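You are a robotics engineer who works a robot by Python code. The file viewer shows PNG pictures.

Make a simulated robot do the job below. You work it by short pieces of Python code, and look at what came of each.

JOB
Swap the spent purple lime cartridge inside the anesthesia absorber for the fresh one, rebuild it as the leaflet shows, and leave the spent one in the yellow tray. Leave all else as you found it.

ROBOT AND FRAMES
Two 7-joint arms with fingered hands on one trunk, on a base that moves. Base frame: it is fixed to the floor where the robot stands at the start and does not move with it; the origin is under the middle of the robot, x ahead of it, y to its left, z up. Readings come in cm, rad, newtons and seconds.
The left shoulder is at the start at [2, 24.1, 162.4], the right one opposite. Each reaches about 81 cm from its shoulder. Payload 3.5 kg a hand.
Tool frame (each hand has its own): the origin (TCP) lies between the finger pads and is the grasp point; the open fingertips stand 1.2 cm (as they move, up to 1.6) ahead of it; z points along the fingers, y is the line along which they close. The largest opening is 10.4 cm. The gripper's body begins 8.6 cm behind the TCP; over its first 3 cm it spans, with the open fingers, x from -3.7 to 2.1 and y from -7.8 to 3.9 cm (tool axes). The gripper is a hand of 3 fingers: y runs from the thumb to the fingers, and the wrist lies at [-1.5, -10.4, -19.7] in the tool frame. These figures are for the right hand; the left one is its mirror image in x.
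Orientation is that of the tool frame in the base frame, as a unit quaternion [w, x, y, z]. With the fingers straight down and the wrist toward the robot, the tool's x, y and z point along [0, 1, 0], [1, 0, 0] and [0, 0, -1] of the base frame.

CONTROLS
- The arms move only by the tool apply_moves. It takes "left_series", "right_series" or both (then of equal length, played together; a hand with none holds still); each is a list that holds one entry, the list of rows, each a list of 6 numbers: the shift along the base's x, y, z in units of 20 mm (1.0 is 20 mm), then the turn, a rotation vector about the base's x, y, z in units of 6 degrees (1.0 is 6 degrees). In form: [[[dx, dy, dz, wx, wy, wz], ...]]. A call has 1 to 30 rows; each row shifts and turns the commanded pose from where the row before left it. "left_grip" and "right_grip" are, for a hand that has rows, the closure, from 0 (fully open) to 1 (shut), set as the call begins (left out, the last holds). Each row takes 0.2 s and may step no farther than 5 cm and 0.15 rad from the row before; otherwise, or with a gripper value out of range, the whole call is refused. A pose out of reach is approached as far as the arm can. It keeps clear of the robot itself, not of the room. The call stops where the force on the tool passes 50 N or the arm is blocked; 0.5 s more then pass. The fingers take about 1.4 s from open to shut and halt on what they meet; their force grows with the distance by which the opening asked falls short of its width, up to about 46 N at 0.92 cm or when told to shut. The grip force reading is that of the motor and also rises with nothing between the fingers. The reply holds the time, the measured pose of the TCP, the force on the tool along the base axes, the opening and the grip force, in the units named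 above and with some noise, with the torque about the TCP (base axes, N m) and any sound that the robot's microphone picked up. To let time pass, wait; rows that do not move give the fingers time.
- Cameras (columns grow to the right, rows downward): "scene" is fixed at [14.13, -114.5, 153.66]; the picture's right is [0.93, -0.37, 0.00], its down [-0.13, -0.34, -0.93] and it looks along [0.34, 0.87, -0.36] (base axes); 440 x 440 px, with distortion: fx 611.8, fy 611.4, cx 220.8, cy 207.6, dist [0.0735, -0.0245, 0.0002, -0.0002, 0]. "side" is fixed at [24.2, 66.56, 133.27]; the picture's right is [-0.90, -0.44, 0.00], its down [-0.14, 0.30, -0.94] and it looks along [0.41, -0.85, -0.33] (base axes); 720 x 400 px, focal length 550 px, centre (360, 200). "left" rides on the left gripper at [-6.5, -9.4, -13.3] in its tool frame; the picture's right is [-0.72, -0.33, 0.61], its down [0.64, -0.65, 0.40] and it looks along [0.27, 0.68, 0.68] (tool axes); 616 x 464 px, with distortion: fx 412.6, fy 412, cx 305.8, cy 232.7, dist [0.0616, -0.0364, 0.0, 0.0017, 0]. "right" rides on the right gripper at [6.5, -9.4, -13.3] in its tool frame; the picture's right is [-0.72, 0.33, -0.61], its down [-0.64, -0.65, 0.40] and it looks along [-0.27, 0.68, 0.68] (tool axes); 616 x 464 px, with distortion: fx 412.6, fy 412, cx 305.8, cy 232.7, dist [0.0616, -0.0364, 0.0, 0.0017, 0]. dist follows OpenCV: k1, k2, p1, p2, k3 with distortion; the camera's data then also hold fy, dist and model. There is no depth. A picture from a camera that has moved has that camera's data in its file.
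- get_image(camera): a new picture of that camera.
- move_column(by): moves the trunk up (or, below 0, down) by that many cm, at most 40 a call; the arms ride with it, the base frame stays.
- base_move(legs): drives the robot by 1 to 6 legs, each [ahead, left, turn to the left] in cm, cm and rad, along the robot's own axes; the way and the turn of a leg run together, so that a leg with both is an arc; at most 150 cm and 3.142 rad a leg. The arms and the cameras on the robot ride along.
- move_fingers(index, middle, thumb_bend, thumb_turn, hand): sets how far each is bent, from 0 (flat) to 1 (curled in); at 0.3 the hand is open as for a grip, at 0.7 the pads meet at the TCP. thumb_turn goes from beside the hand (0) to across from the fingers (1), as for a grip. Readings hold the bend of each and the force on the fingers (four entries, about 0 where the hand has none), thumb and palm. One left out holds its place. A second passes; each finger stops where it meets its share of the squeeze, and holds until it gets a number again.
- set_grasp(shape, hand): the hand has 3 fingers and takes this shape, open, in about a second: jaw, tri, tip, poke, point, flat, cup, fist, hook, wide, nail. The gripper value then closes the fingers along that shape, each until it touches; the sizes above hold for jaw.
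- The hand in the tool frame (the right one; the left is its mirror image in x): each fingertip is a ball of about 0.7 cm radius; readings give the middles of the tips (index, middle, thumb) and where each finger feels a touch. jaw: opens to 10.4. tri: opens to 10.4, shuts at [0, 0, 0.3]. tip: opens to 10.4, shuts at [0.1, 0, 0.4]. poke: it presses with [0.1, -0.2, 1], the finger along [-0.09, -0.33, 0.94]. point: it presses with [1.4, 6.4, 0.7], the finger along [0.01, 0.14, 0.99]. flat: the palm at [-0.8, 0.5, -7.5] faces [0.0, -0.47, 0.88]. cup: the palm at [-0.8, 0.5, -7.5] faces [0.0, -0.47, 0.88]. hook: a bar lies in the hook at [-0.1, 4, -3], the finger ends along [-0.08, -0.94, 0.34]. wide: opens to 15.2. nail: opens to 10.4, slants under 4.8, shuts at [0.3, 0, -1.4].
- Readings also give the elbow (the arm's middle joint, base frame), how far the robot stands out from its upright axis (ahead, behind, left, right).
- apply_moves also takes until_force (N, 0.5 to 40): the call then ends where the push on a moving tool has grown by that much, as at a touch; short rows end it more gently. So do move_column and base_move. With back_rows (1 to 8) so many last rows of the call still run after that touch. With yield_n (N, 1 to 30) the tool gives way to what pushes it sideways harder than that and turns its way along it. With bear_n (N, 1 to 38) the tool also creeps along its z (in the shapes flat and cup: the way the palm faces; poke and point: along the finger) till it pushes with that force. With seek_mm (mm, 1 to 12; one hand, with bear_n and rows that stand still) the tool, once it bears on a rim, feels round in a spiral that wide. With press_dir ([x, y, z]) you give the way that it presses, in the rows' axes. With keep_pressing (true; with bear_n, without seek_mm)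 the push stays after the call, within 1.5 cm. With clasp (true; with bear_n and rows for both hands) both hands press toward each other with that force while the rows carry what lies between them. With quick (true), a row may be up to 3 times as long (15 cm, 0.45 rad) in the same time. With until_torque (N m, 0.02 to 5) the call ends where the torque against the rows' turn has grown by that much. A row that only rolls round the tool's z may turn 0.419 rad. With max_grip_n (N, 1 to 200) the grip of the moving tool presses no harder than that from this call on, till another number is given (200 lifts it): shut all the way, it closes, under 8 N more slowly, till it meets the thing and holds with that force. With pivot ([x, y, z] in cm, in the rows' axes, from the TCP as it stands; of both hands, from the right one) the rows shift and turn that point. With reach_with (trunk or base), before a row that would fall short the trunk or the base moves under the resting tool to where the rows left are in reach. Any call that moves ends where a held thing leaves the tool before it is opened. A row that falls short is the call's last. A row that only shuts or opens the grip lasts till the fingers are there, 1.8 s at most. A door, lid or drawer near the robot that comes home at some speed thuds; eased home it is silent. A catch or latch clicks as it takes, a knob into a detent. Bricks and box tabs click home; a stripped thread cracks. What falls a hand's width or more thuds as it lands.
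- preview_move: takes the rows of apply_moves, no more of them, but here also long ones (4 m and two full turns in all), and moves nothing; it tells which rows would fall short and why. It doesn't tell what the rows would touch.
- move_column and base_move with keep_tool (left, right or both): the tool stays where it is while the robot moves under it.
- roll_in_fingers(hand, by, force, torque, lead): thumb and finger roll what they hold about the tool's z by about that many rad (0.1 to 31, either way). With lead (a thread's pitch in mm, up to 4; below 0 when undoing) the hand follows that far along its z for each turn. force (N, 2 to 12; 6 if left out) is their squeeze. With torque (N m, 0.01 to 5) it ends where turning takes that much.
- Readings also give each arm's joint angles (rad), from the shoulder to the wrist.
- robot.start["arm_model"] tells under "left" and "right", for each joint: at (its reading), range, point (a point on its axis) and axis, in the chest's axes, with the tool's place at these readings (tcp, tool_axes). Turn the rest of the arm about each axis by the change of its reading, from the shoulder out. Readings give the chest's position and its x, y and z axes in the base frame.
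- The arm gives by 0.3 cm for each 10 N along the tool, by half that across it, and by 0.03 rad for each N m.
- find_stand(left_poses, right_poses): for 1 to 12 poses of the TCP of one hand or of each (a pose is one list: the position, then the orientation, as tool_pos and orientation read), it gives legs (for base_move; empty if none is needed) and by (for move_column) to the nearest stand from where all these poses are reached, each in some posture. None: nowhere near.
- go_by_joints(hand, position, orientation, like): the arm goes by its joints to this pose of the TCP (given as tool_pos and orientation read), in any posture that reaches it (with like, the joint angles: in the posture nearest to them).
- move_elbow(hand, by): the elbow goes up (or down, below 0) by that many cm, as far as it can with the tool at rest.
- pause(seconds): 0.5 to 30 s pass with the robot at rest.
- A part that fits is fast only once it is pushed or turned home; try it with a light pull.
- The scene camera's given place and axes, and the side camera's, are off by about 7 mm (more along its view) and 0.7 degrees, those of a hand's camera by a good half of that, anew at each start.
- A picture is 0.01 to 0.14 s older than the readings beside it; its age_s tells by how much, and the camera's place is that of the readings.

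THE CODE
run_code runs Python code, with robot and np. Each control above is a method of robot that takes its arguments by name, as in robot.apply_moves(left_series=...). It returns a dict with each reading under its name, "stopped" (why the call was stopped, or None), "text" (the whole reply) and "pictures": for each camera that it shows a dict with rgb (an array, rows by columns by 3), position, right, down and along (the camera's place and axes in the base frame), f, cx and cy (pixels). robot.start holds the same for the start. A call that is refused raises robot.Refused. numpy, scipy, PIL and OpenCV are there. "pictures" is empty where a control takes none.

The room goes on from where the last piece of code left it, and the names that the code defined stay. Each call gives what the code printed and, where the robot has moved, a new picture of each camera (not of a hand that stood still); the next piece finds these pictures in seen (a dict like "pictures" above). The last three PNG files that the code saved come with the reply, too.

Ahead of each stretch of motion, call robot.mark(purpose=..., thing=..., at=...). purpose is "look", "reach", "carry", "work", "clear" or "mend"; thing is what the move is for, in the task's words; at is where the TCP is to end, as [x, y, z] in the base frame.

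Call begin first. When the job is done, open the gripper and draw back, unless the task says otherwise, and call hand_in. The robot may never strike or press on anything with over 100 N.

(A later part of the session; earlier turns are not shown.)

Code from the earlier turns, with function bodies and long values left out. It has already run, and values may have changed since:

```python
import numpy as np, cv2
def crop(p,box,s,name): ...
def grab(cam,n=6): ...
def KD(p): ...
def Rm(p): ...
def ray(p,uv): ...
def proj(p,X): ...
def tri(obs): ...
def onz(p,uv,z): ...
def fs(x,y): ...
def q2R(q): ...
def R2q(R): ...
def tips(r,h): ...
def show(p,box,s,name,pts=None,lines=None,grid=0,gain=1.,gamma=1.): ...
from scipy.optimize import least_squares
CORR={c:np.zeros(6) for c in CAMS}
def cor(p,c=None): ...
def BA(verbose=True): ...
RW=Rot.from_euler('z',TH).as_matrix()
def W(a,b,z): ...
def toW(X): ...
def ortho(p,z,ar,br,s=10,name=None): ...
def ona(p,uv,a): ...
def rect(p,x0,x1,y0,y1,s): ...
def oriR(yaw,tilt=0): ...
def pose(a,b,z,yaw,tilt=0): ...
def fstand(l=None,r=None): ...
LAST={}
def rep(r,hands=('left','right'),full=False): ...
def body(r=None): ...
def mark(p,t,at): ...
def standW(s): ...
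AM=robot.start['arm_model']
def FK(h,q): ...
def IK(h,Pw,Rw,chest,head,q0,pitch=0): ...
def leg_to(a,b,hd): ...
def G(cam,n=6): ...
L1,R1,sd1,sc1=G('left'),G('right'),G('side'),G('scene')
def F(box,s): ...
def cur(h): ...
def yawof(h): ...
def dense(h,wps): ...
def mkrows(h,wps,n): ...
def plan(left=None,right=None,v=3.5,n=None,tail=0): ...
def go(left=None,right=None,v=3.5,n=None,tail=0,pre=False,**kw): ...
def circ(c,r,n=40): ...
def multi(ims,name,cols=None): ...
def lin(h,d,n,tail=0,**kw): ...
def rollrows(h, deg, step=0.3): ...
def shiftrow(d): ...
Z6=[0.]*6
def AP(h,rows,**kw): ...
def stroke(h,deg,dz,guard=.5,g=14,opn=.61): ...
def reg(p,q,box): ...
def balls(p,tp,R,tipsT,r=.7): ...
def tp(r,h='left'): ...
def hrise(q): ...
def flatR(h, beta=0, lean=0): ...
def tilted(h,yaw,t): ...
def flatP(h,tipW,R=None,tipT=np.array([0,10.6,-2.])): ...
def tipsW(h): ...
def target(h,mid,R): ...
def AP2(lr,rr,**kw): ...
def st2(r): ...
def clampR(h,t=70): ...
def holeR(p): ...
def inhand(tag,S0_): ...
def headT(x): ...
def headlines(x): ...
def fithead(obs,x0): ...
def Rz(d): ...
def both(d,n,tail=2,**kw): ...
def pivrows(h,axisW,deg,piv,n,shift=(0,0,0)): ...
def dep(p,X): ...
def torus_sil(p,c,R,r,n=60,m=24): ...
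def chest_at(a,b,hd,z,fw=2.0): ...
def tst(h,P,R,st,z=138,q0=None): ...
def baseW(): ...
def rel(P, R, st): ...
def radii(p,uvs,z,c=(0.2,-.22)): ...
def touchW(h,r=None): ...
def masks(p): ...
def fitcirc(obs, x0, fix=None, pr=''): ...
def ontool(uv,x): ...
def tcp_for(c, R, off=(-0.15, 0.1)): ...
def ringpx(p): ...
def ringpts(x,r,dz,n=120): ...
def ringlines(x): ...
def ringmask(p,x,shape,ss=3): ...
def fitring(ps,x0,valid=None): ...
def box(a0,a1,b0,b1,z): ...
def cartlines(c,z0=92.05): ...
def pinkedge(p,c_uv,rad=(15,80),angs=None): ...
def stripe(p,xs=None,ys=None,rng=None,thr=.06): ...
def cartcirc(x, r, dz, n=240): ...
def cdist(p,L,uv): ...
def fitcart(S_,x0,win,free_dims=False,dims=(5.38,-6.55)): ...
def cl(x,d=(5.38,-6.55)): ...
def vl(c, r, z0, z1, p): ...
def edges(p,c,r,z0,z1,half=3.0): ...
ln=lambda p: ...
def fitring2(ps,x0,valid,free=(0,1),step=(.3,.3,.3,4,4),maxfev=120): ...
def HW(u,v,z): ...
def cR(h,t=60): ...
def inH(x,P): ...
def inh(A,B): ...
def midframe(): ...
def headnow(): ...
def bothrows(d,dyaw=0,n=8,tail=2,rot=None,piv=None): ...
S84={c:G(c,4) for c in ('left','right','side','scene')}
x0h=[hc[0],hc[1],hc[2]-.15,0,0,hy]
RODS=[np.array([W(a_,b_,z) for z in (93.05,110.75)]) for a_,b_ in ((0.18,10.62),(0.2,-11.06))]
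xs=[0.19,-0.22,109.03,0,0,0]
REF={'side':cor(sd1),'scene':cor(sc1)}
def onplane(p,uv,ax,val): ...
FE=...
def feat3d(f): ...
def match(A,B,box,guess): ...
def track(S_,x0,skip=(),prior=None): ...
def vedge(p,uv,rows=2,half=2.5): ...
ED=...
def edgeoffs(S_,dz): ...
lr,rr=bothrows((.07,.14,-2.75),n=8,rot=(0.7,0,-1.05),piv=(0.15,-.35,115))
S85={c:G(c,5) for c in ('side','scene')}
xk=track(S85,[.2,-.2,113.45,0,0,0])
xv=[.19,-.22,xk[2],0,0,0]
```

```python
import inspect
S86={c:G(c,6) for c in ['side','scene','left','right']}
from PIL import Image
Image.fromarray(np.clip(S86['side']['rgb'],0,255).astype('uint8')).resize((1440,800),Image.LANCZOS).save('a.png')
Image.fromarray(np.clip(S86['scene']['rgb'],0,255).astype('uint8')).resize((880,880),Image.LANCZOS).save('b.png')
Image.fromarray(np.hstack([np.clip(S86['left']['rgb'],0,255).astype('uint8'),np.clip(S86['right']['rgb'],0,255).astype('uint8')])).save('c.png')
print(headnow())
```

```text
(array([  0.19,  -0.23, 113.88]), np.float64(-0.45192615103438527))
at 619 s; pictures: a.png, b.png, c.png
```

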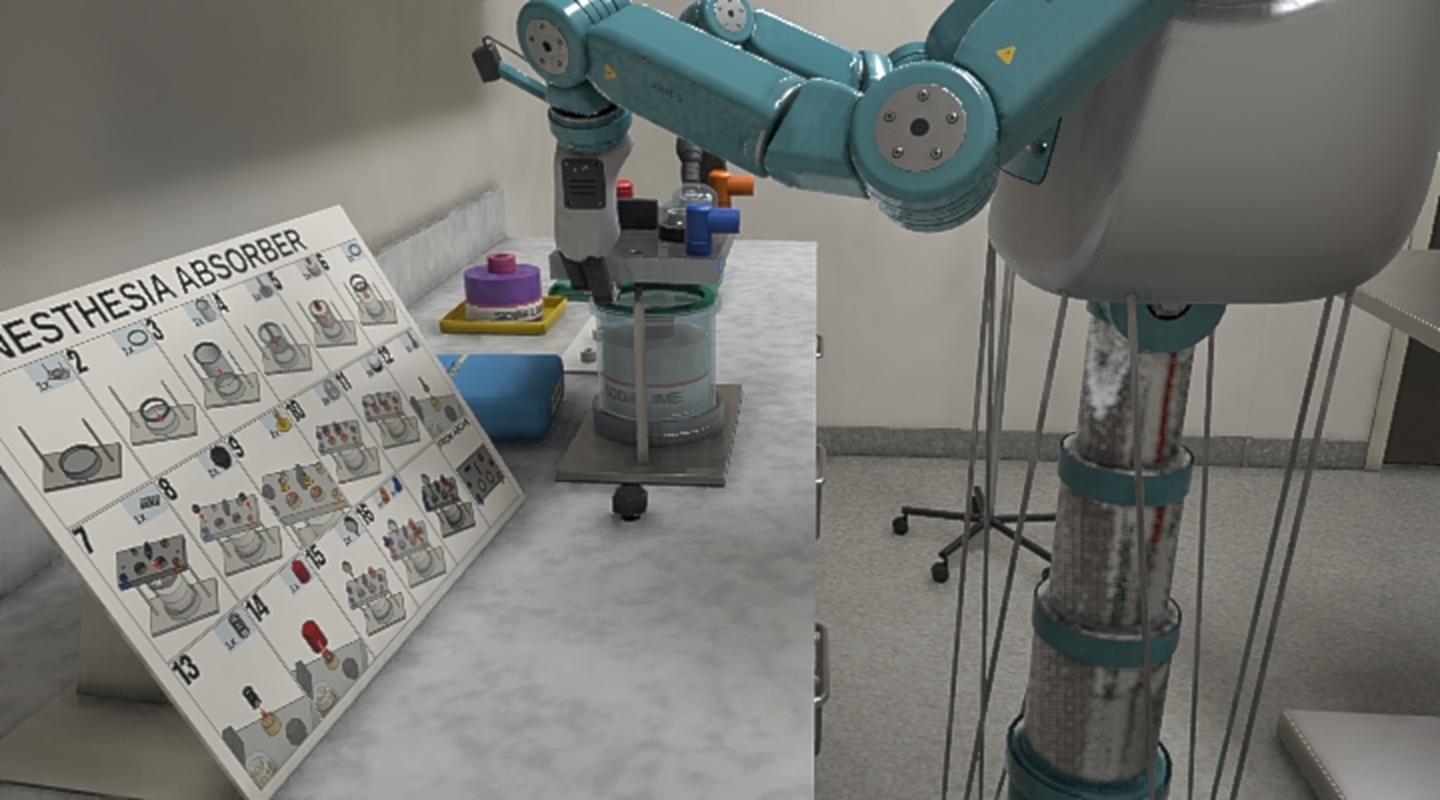

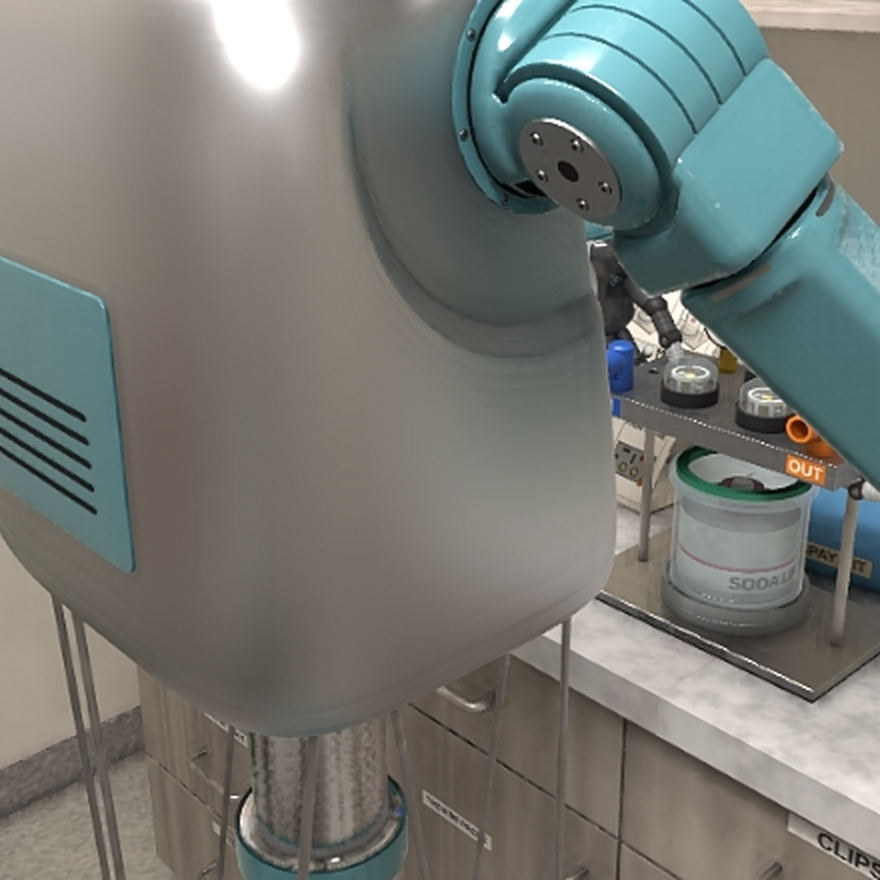

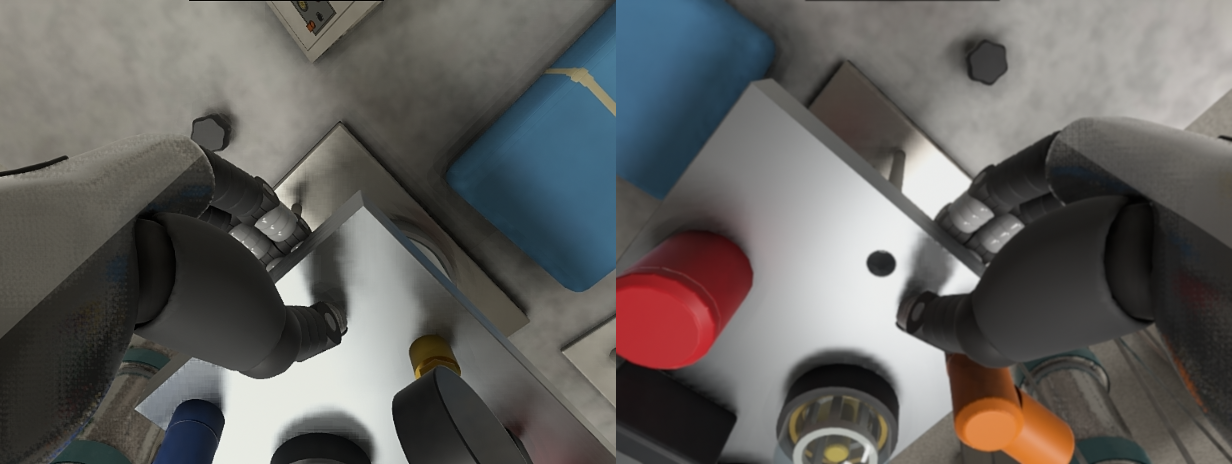

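```python
print(tipsW('left'),tipsW('right'))
print(np.array(LAST['left_force'])@RW,np.array(LAST['right_force'])@RW)
```

```text
[[  3.81  11.64 111.25]
 [  2.15  11.65 111.03]
 [  3.21  10.22 114.17]] [[ -1.7  -11.87 111.07]
 [ -3.28 -11.75 111.01]
 [ -2.15 -10.39 114.11]]
[ 1.    4.23 -5.7 ] [-1.33 -3.99 -6.6 ]
at 619 s; pictures: none, as the robot has not moved
```

```python
mark('carry','absorber head',W(3.23,10.5,109.5))
r=both((0.03,-0.02,-1.6),8,tail=3,until_force=4)
S87={c:G(c,6) for c in ['side','scene','left','right']}
x=track(S87,[0.19,-0.22,112.0,0,0,0])
multi([show(S87['side'],(260,80,400,200),5,None),show(S87['scene'],(290,140,440,290),4,None)],'a.png')
```

```text
t621.3  {}
   left [  3.19  10.46 112.1 ] z [-0.02 -0.87 -0.5 ] F [ 1.43  4.35 -6.31] ff [22.8, 12.8] tips [  3.77  11.59 109.42] [  2.11  11.6  109.21] touch [  3.76  12.18 109.74] [  2.07  11.49 109.8 ] [  3.27  10.28 111.97]
   right [ -2.37 -10.56 112.36] z [ 0.01  0.88 -0.48] F [-1.29 -4.38 -6.5 ] ff [19.4, 14.7] tips [ -1.81 -11.72 109.49] [ -3.54 -11.62 109.51] touch [ -1.72 -12.53 109.94] [ -3.49 -11.69 109.89] [ -2.26 -10.28 112.15]
  weak orange 0.62
  weak BL 0.13
  weak blue 0.7
head [  0.27  -0.2  111.89   0.16   0.35   0.03] blue(0.93)[ 0.2 -0.8] fin(0.81)[0.1 0.4] FL(0.92)[-0.4  0.5] dome(0.89)[0.1 0. ] OUT(0.83)[ 0.1 -0. ] domeL(0.95)[-0.1 -0.5] domeR(0.97)[0.1 0.1]
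  hole L off [0.06 0.02] bottom z 109.84
  hole R off [0.08 0.02] bottom z 109.78
at 621 s; pictures: scene, right, left, side, a.png
```

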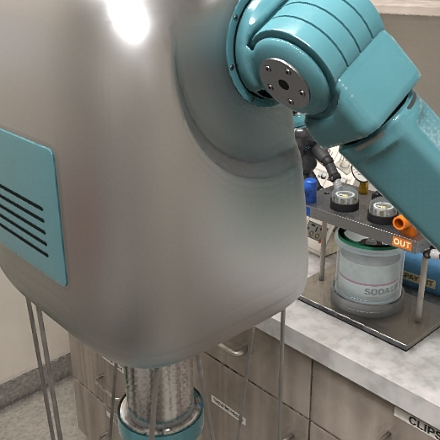

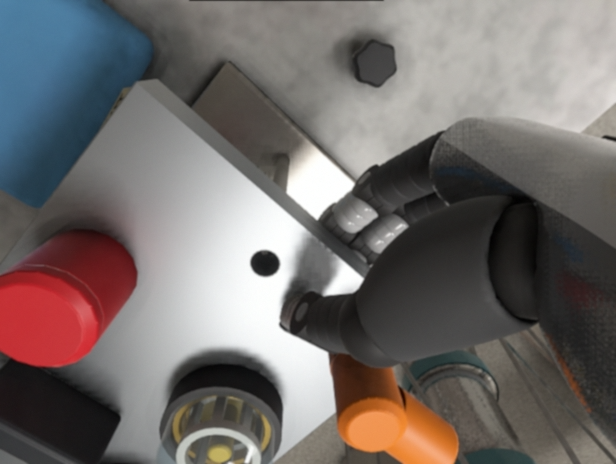

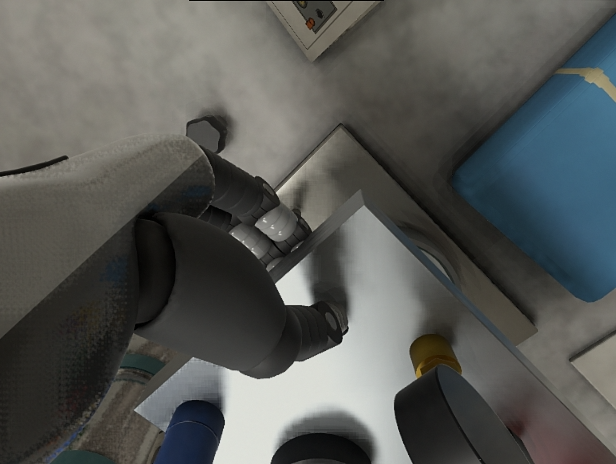

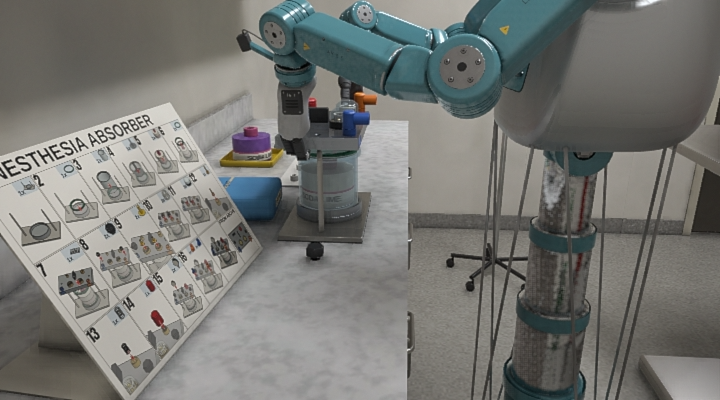

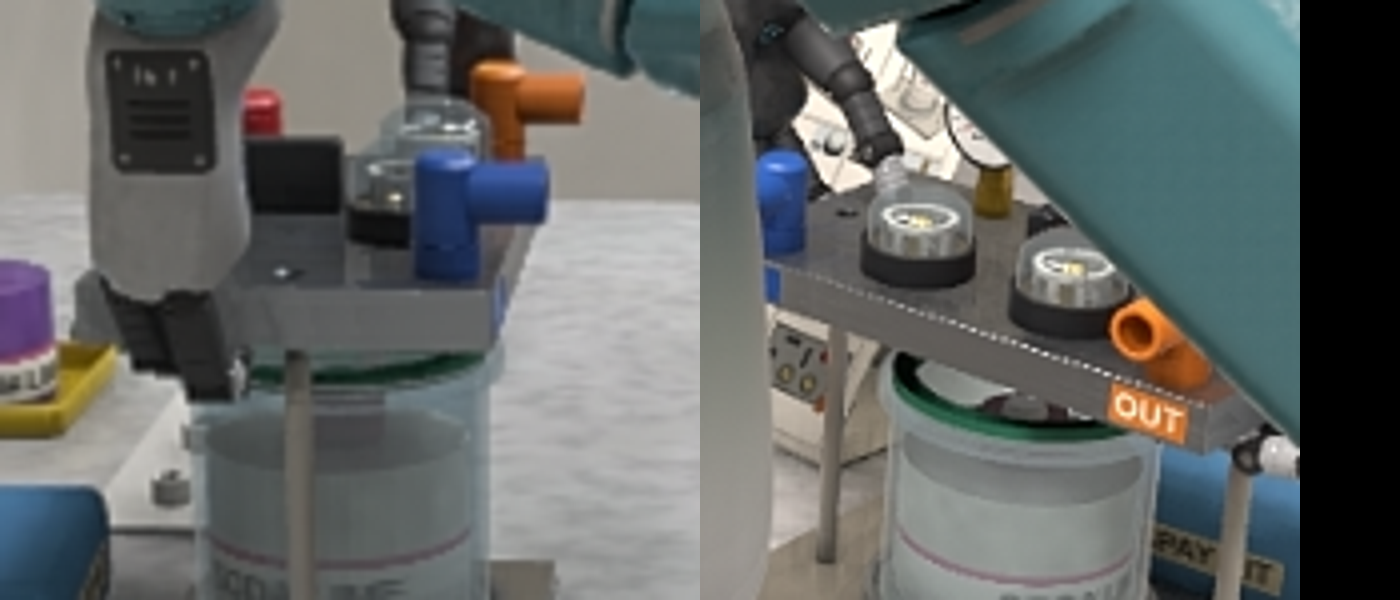

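```python
r=both((0.0,0.0,-3.0),11,tail=3,until_force=6)
S88={c:G(c,6) for c in ['side','scene','left','right']}
x=track(S88,[0.19,-0.22,109.1,0,0,0])
multi([show(S88['side'],(260,80,400,200),5,None),show(S88['scene'],(290,140,440,290),4,None)],'a.png')
```

```text
t624.4 stopped in row 13 (right hand): the force on the tool changed by as much as was asked; the commanded pose now lies on the row's line, as far along as the tool got {'stopped in row 13 (right hand)': "the force on the tool changed by as much as was asked; the commanded pose now lies on the row's line, as far along as the tool got"}
   left [  3.21  10.74 109.31] z [-0.02 -0.86 -0.51] F [-0.64  7.32 -0.62] ff [13.2, 7.5] tips [  3.8   11.76 106.89] [  2.22  11.79 106.88] touch [  3.89  11.97 106.97] [  2.2   11.71 106.98] [  3.21  10.88 109.24]
   right [ -2.38 -10.96 109.62] z [ 0.02  0.87 -0.49] F [-0.2  -8.68  0.96] ff [14.0, 8.2] tips [ -1.84 -12.08 106.89] [ -3.55 -12.07 106.87] touch [ -1.73 -12.42 107.01] [ -3.49 -11.94 106.96] [ -2.43 -11.19 109.24]
  weak orange 0.6
head [  0.17  -0.34 109.05  -0.31   0.25  -0.45] blue(0.98)[-0.1 -0. ] fin(0.82)[0. 0.] BL(0.95)[-0.1  0. ] FL(0.98)[0.  0.1] dome(0.96)[ 0.1 -0. ] OUT(0.91)[ 0. -0.] domeL(0.96)[0.3 0.1] domeR(0.98)[0.1 0. ] blue(0.73)[-1.7 -0.1]
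  hole L off [ 0.06 -0.13] bottom z 106.91
  hole R off [-0.11 -0.13] bottom z 107.03
at 625 s; pictures: scene, right, left, side, a.png
```

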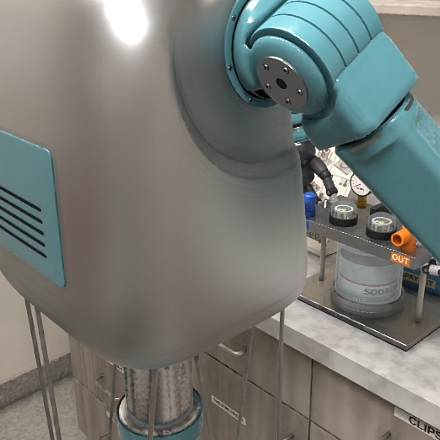

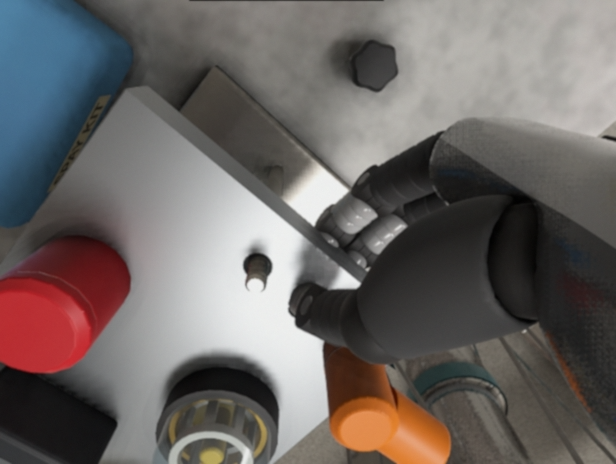

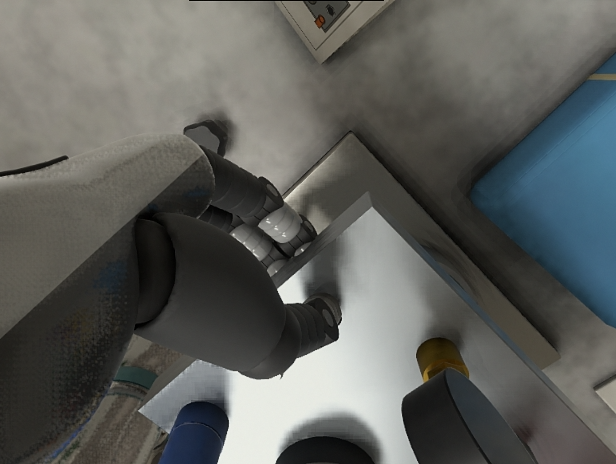

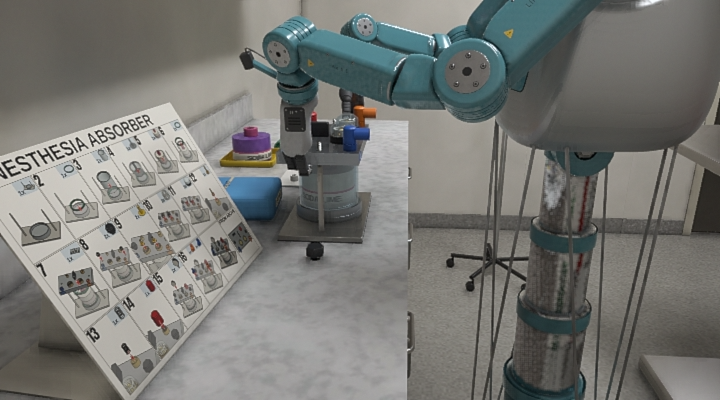

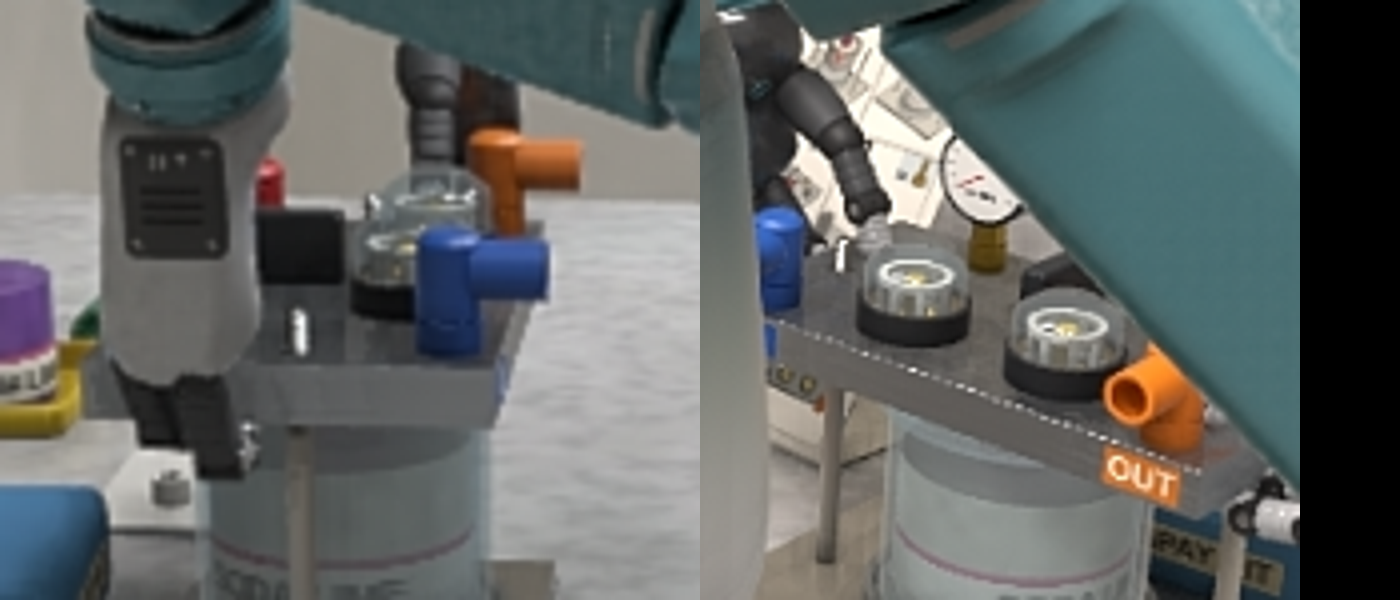

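```python
print(CORR)
ims=[]
for S_ in (S86,S87,S88):
    ims.append(ortho(cor(S_['left']),94.57,(-3.5,3.5),(17,24),60))
for S_ in (S86,S87,S88):
    ims.append(ortho(cor(S_['right']),94.57,(-3.5,3.5),(-24.5,-17.5),60))
multi(ims,'a.png',3)
multi([ortho(cor(S88['right']),110.75,(-2.5,2.5),(-13.5,-8.5),100),ortho(cor(S88['right']),109.03,(-2.5,2.5),(-13.5,-8.5),100)],'b.png')
```

```text
{'scene': array([-0.35,  0.08,  0.71,  0.01,  0.  , -0.01]), 'side': array([-0.11, -0.34, -0.36,  0.  , -0.  , -0.  ]), 'left': array([-0.35,  0.09, -0.36, -0.  ,  0.  ,  0.  ]), 'right': array([-0.41,  0.28,  0.37,  0.01,  0.  ,  0.  ])}
at 625 s; pictures: a.png, b.png
```

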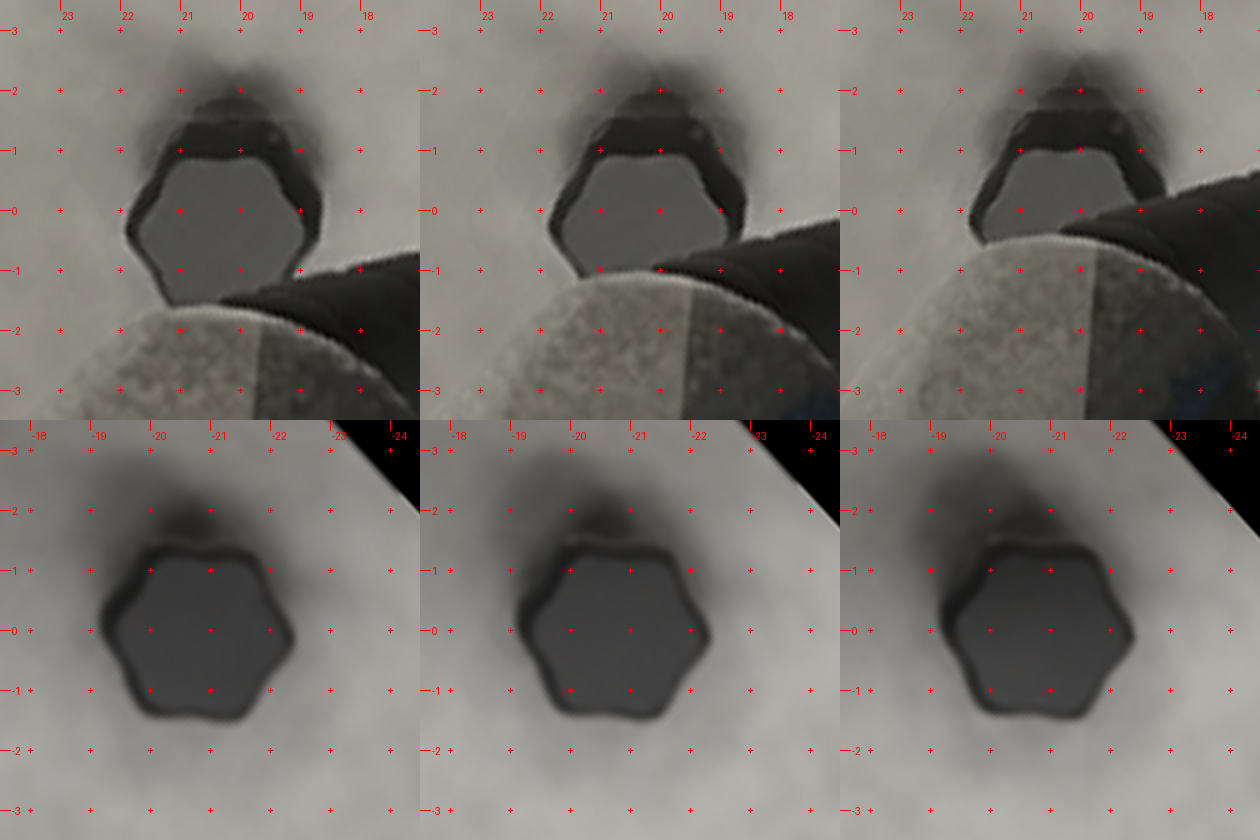

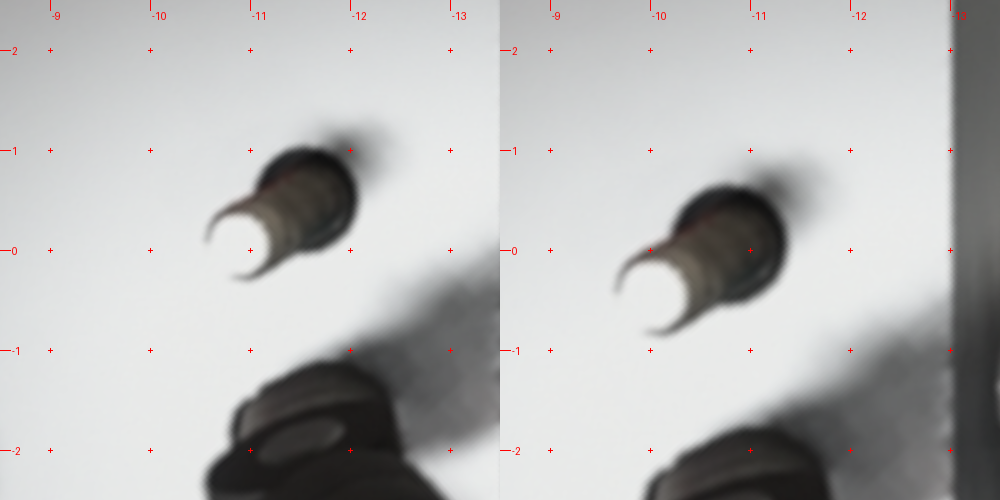

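```python
print(LAST['left_joint angles'],LAST['right_joint angles'],LAST['left_finger_gap'],LAST['right_finger_gap'])
print(AM['right']['range'])
pl,Rl=cur('left'); pr,Rr=cur('right')
wl=[(pl[0],14.6,pl[2]+.1,None),(2.0,19,111.5,None),(-0.15,20.5,113,-58)]
wr=[(pr[0],-14.9,pr[2],None),(-1.5,-19.3,111.5,None),(0.05,-20.95,113,58)]
a=plan(wl,wr,v=4.2)
print(len(a['left_series'][0]))
print(robot.preview_move(**a)['text'])
for h,P,y in (('left',(-0.1,20.5,94),-58),('right',(0.05,-20.95,94),58),('left',(0.18,10.62,111.3),25),('right',(0.2,-11.06,111.3),155),('left',(0.18,10.62,111.3),-155),('right',(0.2,-11.06,111.3),-25)):
    for z in (146,142): tst(h,P,oriR(y),(-46.98,3.03,-.86),z=z)
```

```text
[0.677, 0.208, -0.463, 1.278, 0.82, -1.669, 2.014] [0.534, 0.49, -0.529, 1.599, 1.038, -1.611, 2.135] 2.58 2.49
[[-1.15192, 2.96706], [-0.40143, 2.56563], [-2.56563, 2.56563], [0.03491, 2.51327], [-2.86234, 2.86234], [-2.00713, 2.00713], [-3.00197, 3.00197]]
24
every row is in reach
left fingertips at the last pose, as now bent (base frame): [[71.6, -10.6, 112.7], [72.7, -9.3, 112.6], [69.9, -8.5, 113.2]]
right fingertips at the last pose, as now bent (base frame): [[85.0, -44.0, 112.6], [86.8, -44.3, 112.5], [85.1, -46.8, 113.0]]
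left (-0.1, 20.5, 94) err 0.00 [ 0.47  0.48 -0.68  1.23  1.11 -0.86 -0.82] elbow [-29.6   39.14 121.79]
left (-0.1, 20.5, 94) err 0.00 [ 0.49  0.56 -0.7   1.39  1.1  -0.92 -0.68] elbow [-29.54  41.18 118.96]
right (0.05, -20.95, 94) err 0.00 [ 0.52  0.56 -0.72  1.13  1.33 -0.86 -1.02] elbow [-29.91 -35.76 123.52]
right (0.05, -20.95, 94) err 0.00 [ 0.55  0.66 -0.76  1.3   1.32 -0.89 -0.87] elbow [-30.14 -38.12 121.1 ]
left (0.18, 10.62, 111.3) err 0.00 [ 0.87  0.3  -1.19  1.76  0.24 -1.81  1.54] elbow [-20.51  33.16 126.96]
left (0.18, 10.62, 111.3) err 0.00 [ 1.18  0.37 -1.44  1.82  0.55 -1.8   1.77] elbow [-16.48  34.77 130.22]
right (0.2, -11.06, 111.3) err 4.60 [ 1.71 -0.4   2.47  1.05 -2.05 -1.54  3.  ] elbow [-15.35 -11.36 146.78]
right (0.2, -11.06, 111.3) err 4.68 [ 1.82 -0.4   2.51  1.1  -2.1  -1.58  3.  ] elbow [-15.62 -11.27 145.66]
left (0.18, 10.62, 111.3) err 6.64 [ 1.73 -0.4   2.57  1.05 -2.02 -1.51  3.  ] elbow [-15.03  16.26 147.  ]
left (0.18, 10.62, 111.3) err 6.90 [ 1.81 -0.4   2.57  1.08 -2.04 -1.58  3.  ] elbow [-15.21  16.26 145.28]
right (0.2, -11.06, 111.3) err 0.00 [ 1.04  0.52 -1.38  1.85  0.43 -1.67  1.66] elbow [-20.64 -33.85 131.56]
right (0.2, -11.06, 111.3) err 0.00 [ 1.23  0.54 -1.49  1.91  0.59 -1.69  1.74] elbow [-18.75 -34.54 132.11]
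at 625 s; pictures: scene, side
```

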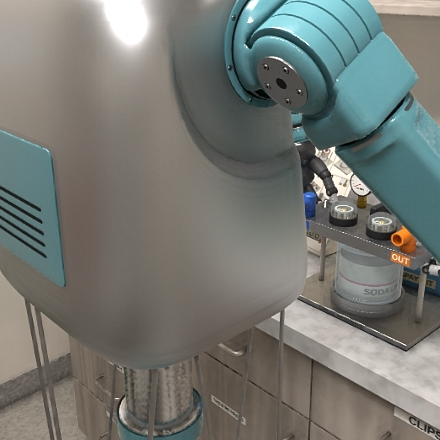

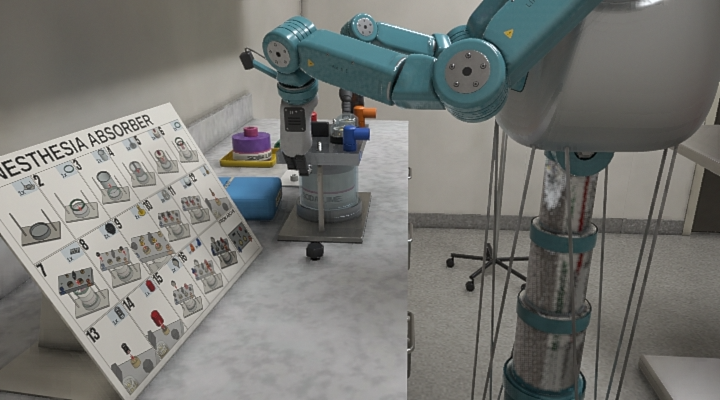

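```python
mark('clear','absorber head',W(3.2,14.8,109.4))
prof=np.array([.08,.17,.25,.25,.17,.08])
lr=[Z6]*3+[shiftrow(np.array([0,4.1,0.1])*k) for k in prof]
rr=[Z6]*3+[shiftrow(np.array([0,-4.0,-0.05])*k) for k in prof]
r=AP2(lr,rr,left_grip=.57,right_grip=.57)
print(r['left_finger_gap'],r['right_finger_gap'])
S89={c:G(c,6) for c in ['side','scene','left','right']}
x=track(S89,[0.19,-0.22,109.05,0,0,0])
multi([show(S89['side'],(260,80,400,200),5,None),show(S89['scene'],(290,140,440,290),4,None)],'a.png')
```

```text
t628.6  {}
   left [  3.27  14.97 109.51] z [-0.02 -0.86 -0.5 ] F [ 0.95 -0.58  0.9 ] ff [0.0, 0.0] tips [  3.83  16.09 106.86] [  2.07  16.1  106.86] touch
   right [ -2.2  -15.03 109.54] z [ 0.01  0.88 -0.48] F [0.45 0.04 0.8 ] ff [0.0, 0.1] tips [ -1.58 -16.08 106.84] [ -3.32 -16.17 106.86] touch
4.41 4.54
  weak orange 0.6
  weak BL 0.61
head [  0.21  -0.29 109.07  -0.12  -0.07  -0.19] blue(0.98)[ 0.1 -0.1] fin(0.82)[-0.   0.1] FL(0.98)[0.  0.2] dome(0.94)[-0.  -0.1] OUT(0.91)[-0.  0.] domeL(0.95)[0.1 0. ] domeR(0.97)[-0.1 -0. ] blue(0.95)[ 0.  -0.1]
  hole L off [ 0.06 -0.07] bottom z 106.97
  hole R off [-0.02 -0.07] bottom z 107.02
at 629 s; pictures: scene, right, left, side, a.png
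```

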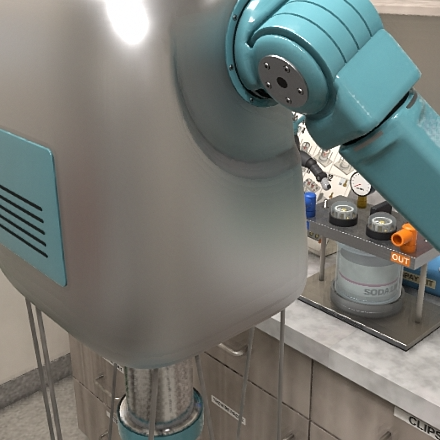

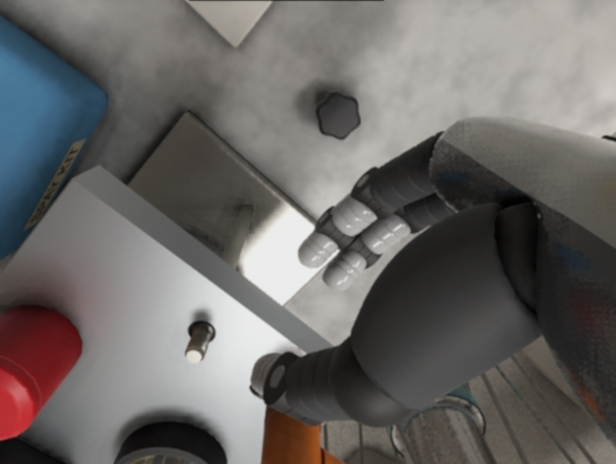

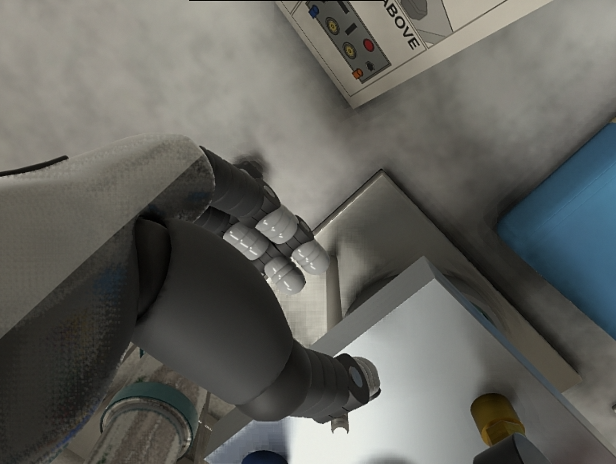

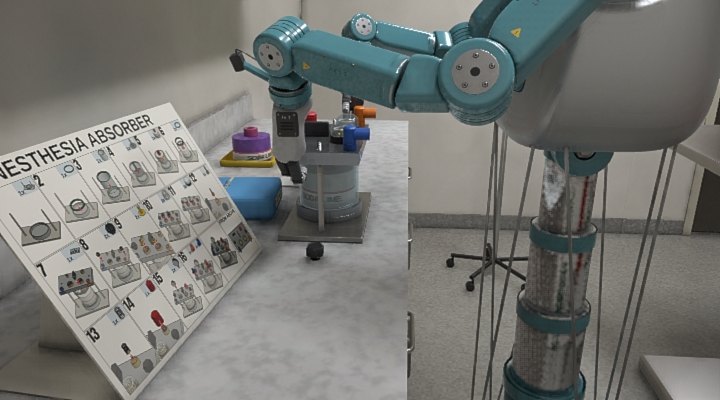

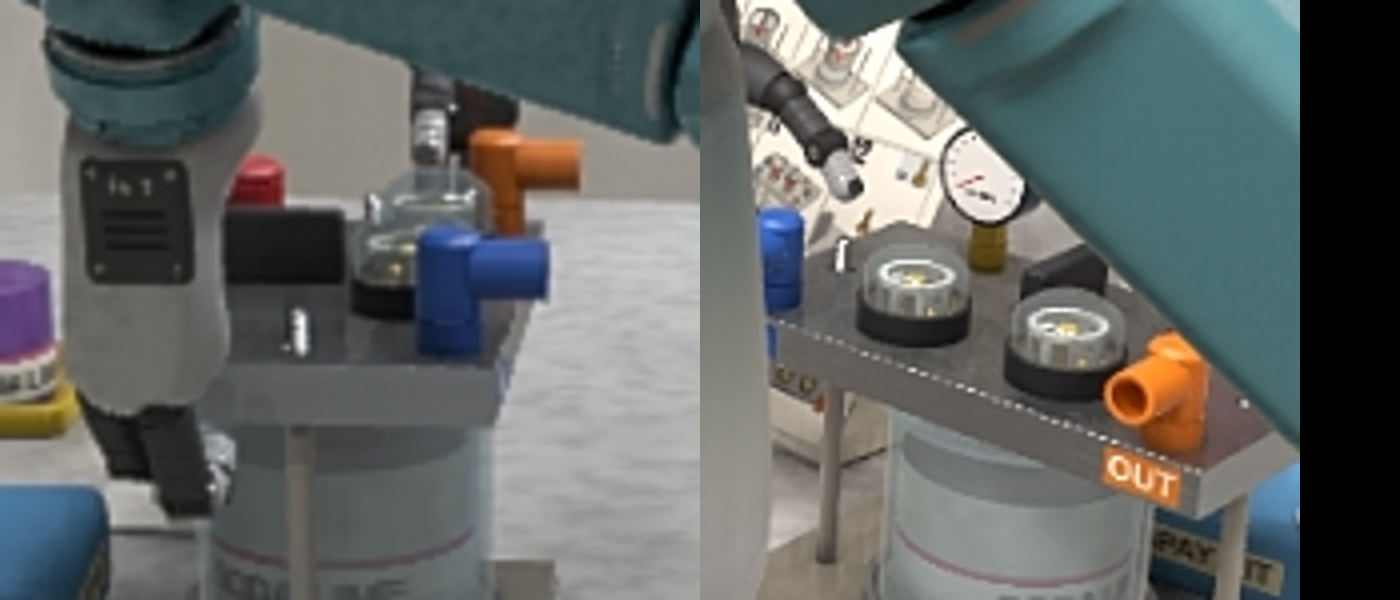

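```python
mark('reach','head nuts',W(-0.1,20.5,94))
wl=[(2.2,18.5,109.8,None),(-0.15,21.2,106,-56)]
wr=[(-1.5,-18.8,109.8,None),(0.05,-21.6,106,56)]
r=go(wl,wr,v=4.2)
r=robot.set_grasp(shape='tip',hand='left'); rep(r,['left']); tp(r,'left')
r=robot.set_grasp(shape='tip',hand='right'); rep(r,['right']); tp(r,'right')
S90={c:G(c,6) for c in ['side','left','right']}
multi([ortho(cor(S90['left']),94.57,(-3.5,3.5),(17,24),80),ortho(cor(S90['right']),94.57,(-3.5,3.5),(-24.5,-17.5),80)],'a.png')
```

```text
t 633.3 stopped: None
  left W [ -0.09  21.22 106.  ] yaw -56.0 z [ 0.  0. -1.] F [-0.56  0.22 -0.4 ] M [-0.01 -0.03  0.  ] gap 4.41 grip 0.1 ff [0.1, 0.0, 0.0, 0.0, 0.0, 0.1] q [0.555, 0.66, -0.709, 1.595, 1.103, -1.051, -0.476] elb [-29.6   43.86 125.79]
  right W [ -0.04 -21.51 106.11] yaw 56.1 z [-0.01 -0.01 -1.  ] F [ 0.47 -0.18  0.3 ] M [ 0.03 -0.    0.02] gap 4.54 grip 0.0 ff [0.1, 0.0, 0.0, 0.0, 0.1, 0.0] q [0.565, 0.742, -0.675, 1.508, 1.262, -1.052, -0.653] elb [-30.76 -40.44 127.27]
  KEYS {"left joints allow a turn about the tool's z of": [1.745, -2.618], "right joints allow a turn about the tool's z of": [3.84, -1.571]}
t 634.2 stopped: None
  left W [ -0.08  21.22 106.02] yaw -55.9 z [ 0.  0. -1.] F [ 0.33  0.3  -0.3 ] M [-0.01  0.    0.  ] gap 9.15 grip 0.0 ff [0.1, 0.0, 0.1, 0.0, 0.1, 0.0] q [0.555, 0.658, -0.709, 1.595, 1.103, -1.052, -0.473] elb [-29.6   43.86 125.79]
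    tips [[-0.02, 5.93, 0.17], [0.86, -0.36, -4.42], [-0.04, -5.75, 0.21]] ff [0.1, 0.0, 0.1, 0.0, 0.1, 0.0] touch None mean [0. 0. 0.]
t 635.2 stopped: None
  right W [ -0.03 -21.51 106.12] yaw 56.1 z [-0.01 -0.   -1.  ] F [-0.62  0.35 -0.2 ] M [0.   0.   0.02] gap 9.96 grip 0.1 ff [0.0, 0.0, 0.1, 0.0, 0.0, 0.0] q [0.565, 0.742, -0.675, 1.508, 1.262, -1.052, -0.651] elb [-30.76 -40.44 127.27]
    tips [[0.05, 5.81, 0.22], [-0.85, -0.45, -4.41], [-0.04, -5.92, 0.22]] ff [0.0, 0.0, 0.1, 0.0, 0.0, 0.0] touch None mean [0. 0. 0.]
at 635 s; pictures: scene, right, left, side, a.png
```

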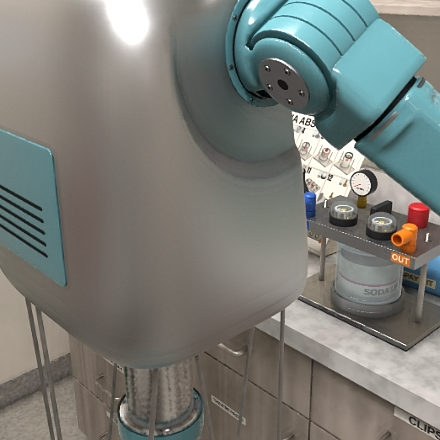

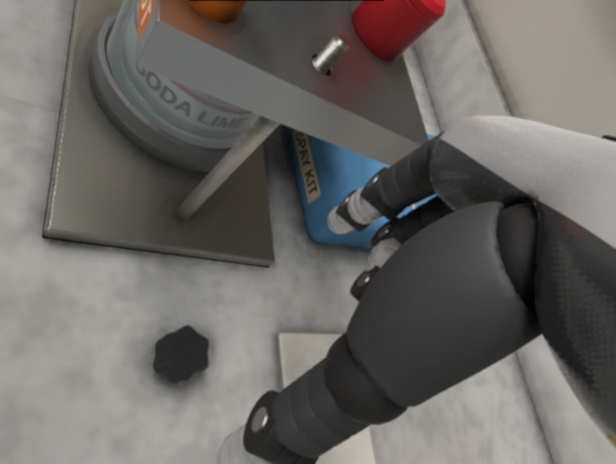

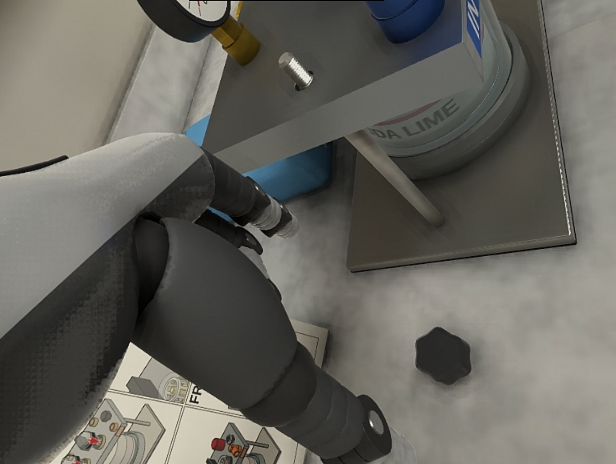

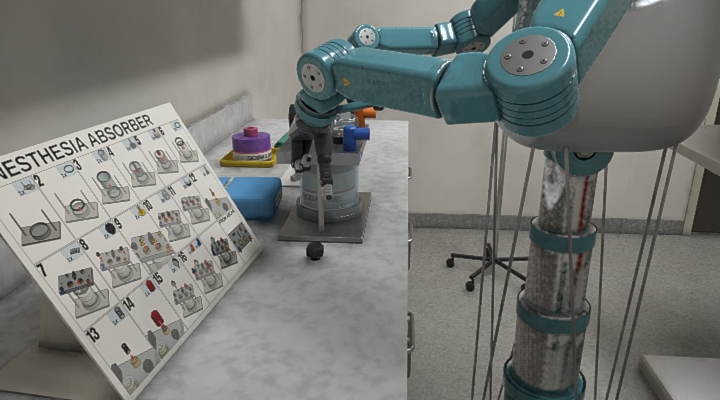

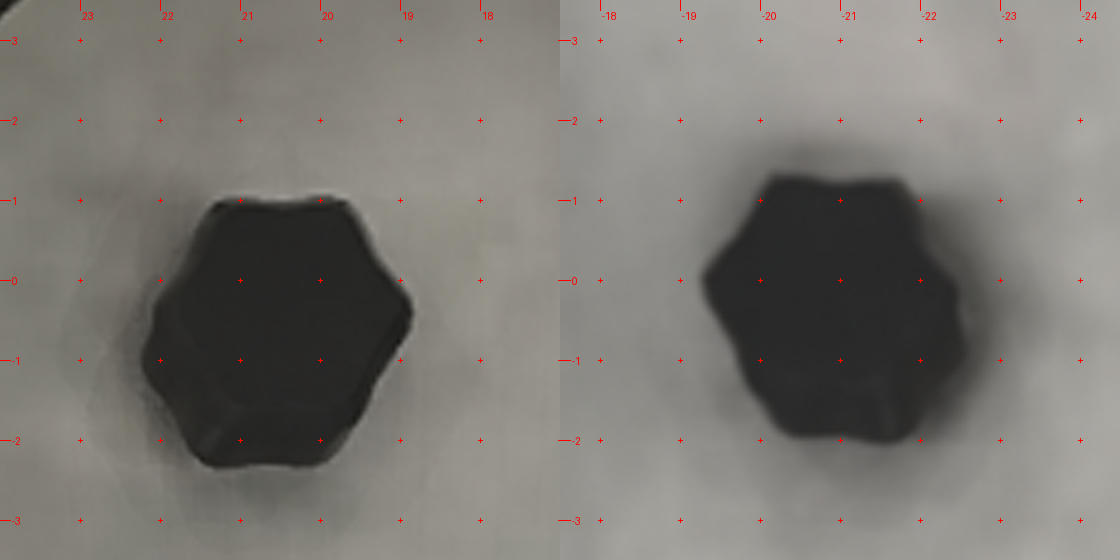

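```python
ims=[ortho(cor(S90['left']),110.75,(-2,2),(8.5,12.5),100),ortho(cor(S90['right']),110.75,(-2,2),(-13,-9),100),
ortho(cor(S89['left']),110.75,(-2,2),(8.5,12.5),100),ortho(cor(S89['right']),110.75,(-2,2),(-13,-9),100)]
multi(ims,'a.png',2)
multi([show(S90['left'],(260,30,340,110),7,None),show(S90['right'],(290,20,370,100),7,None)],'b.png')
```

```text
at 635 s; pictures: a.png, b.png
```

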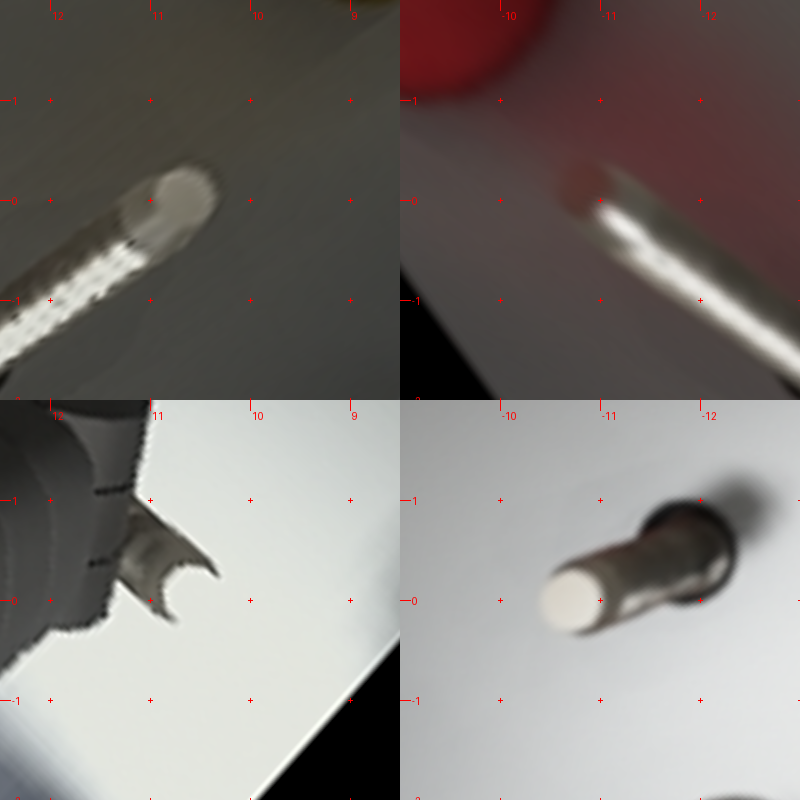

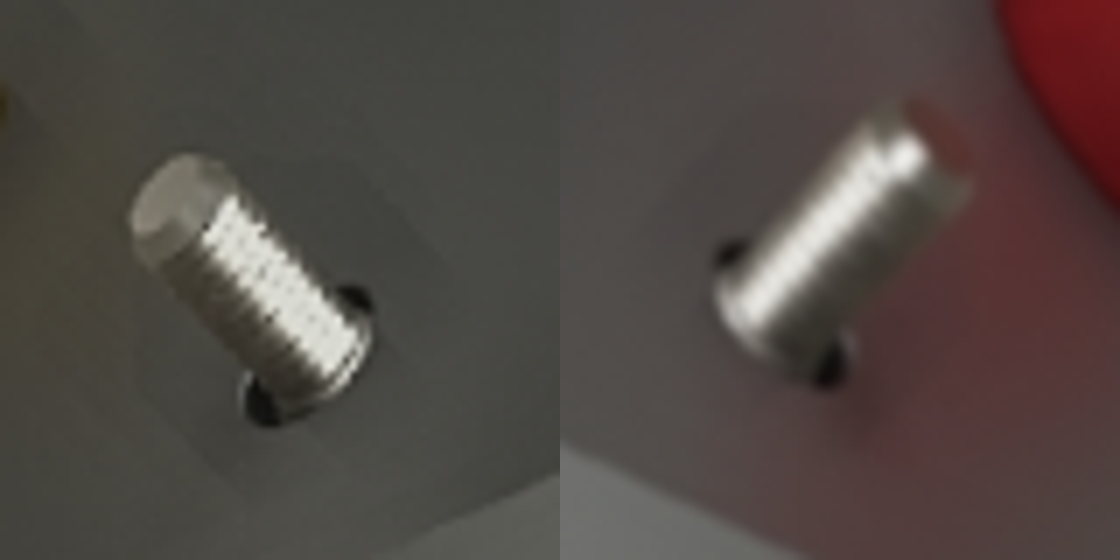

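```python
wl=[(-0.22,20.55,99,-61),(-0.24,20.48,94.0,-61)]
wr=[(0.03,-21.0,99,58),(0.03,-20.96,93.95,58)]
r=go(wl,wr,v=2.0,tail=1,left_grip=.56,right_grip=.56)
S91={c:G(c,6) for c in ['side','left','right']}
print(tipsW('left'),tipsW('right'))
multi([ortho(cor(S91['left']),94.57,(-3.5,3.5),(17,24),80),ortho(cor(S91['right']),94.57,(-3.5,3.5),(-24.5,-17.5),80)],'a.png')
```

```text
t 637.7 stopped: None
  left W [-0.26 20.47 93.93] yaw -61.1 z [-0. -0. -1.] F [ 0.44 -0.81  0.8 ] M [ 0.02  0.02 -0.02] gap 4.29 grip 0.1 ff [0.1, 0.0, 0.0, 0.1, 0.1, 0.0] q [0.518, 0.475, -0.759, 1.145, 1.218, -0.857, -0.92] elb [-29.08  38.96 122.79]
  right W [  0.07 -21.04  93.77] yaw 57.9 z [ 0.  0. -1.] F [ 0.28 -0.11 -0.1 ] M [ 0.02 -0.05  0.  ] gap 4.38 grip 0.1 ff [0.0, 0.0, 0.0, 0.0, 0.0, 0.0] q [0.518, 0.536, -0.698, 1.066, 1.333, -0.867, -1.059] elb [-30.06 -35.27 123.59]
  KEYS {"left joints allow a turn about the tool's z of": [0.698, -1.92], "right joints allow a turn about the tool's z of": [2.967, -0.524]}
[[ 1.2  17.83 93.51]
 [ 0.29 21.3  98.58]
 [-1.82 23.19 93.66]] [[  1.67 -18.49  93.39]
 [  0.62 -21.88  98.5 ]
 [ -1.58 -23.63  93.52]]
at 638 s; pictures: scene, right, left, side, a.png
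```

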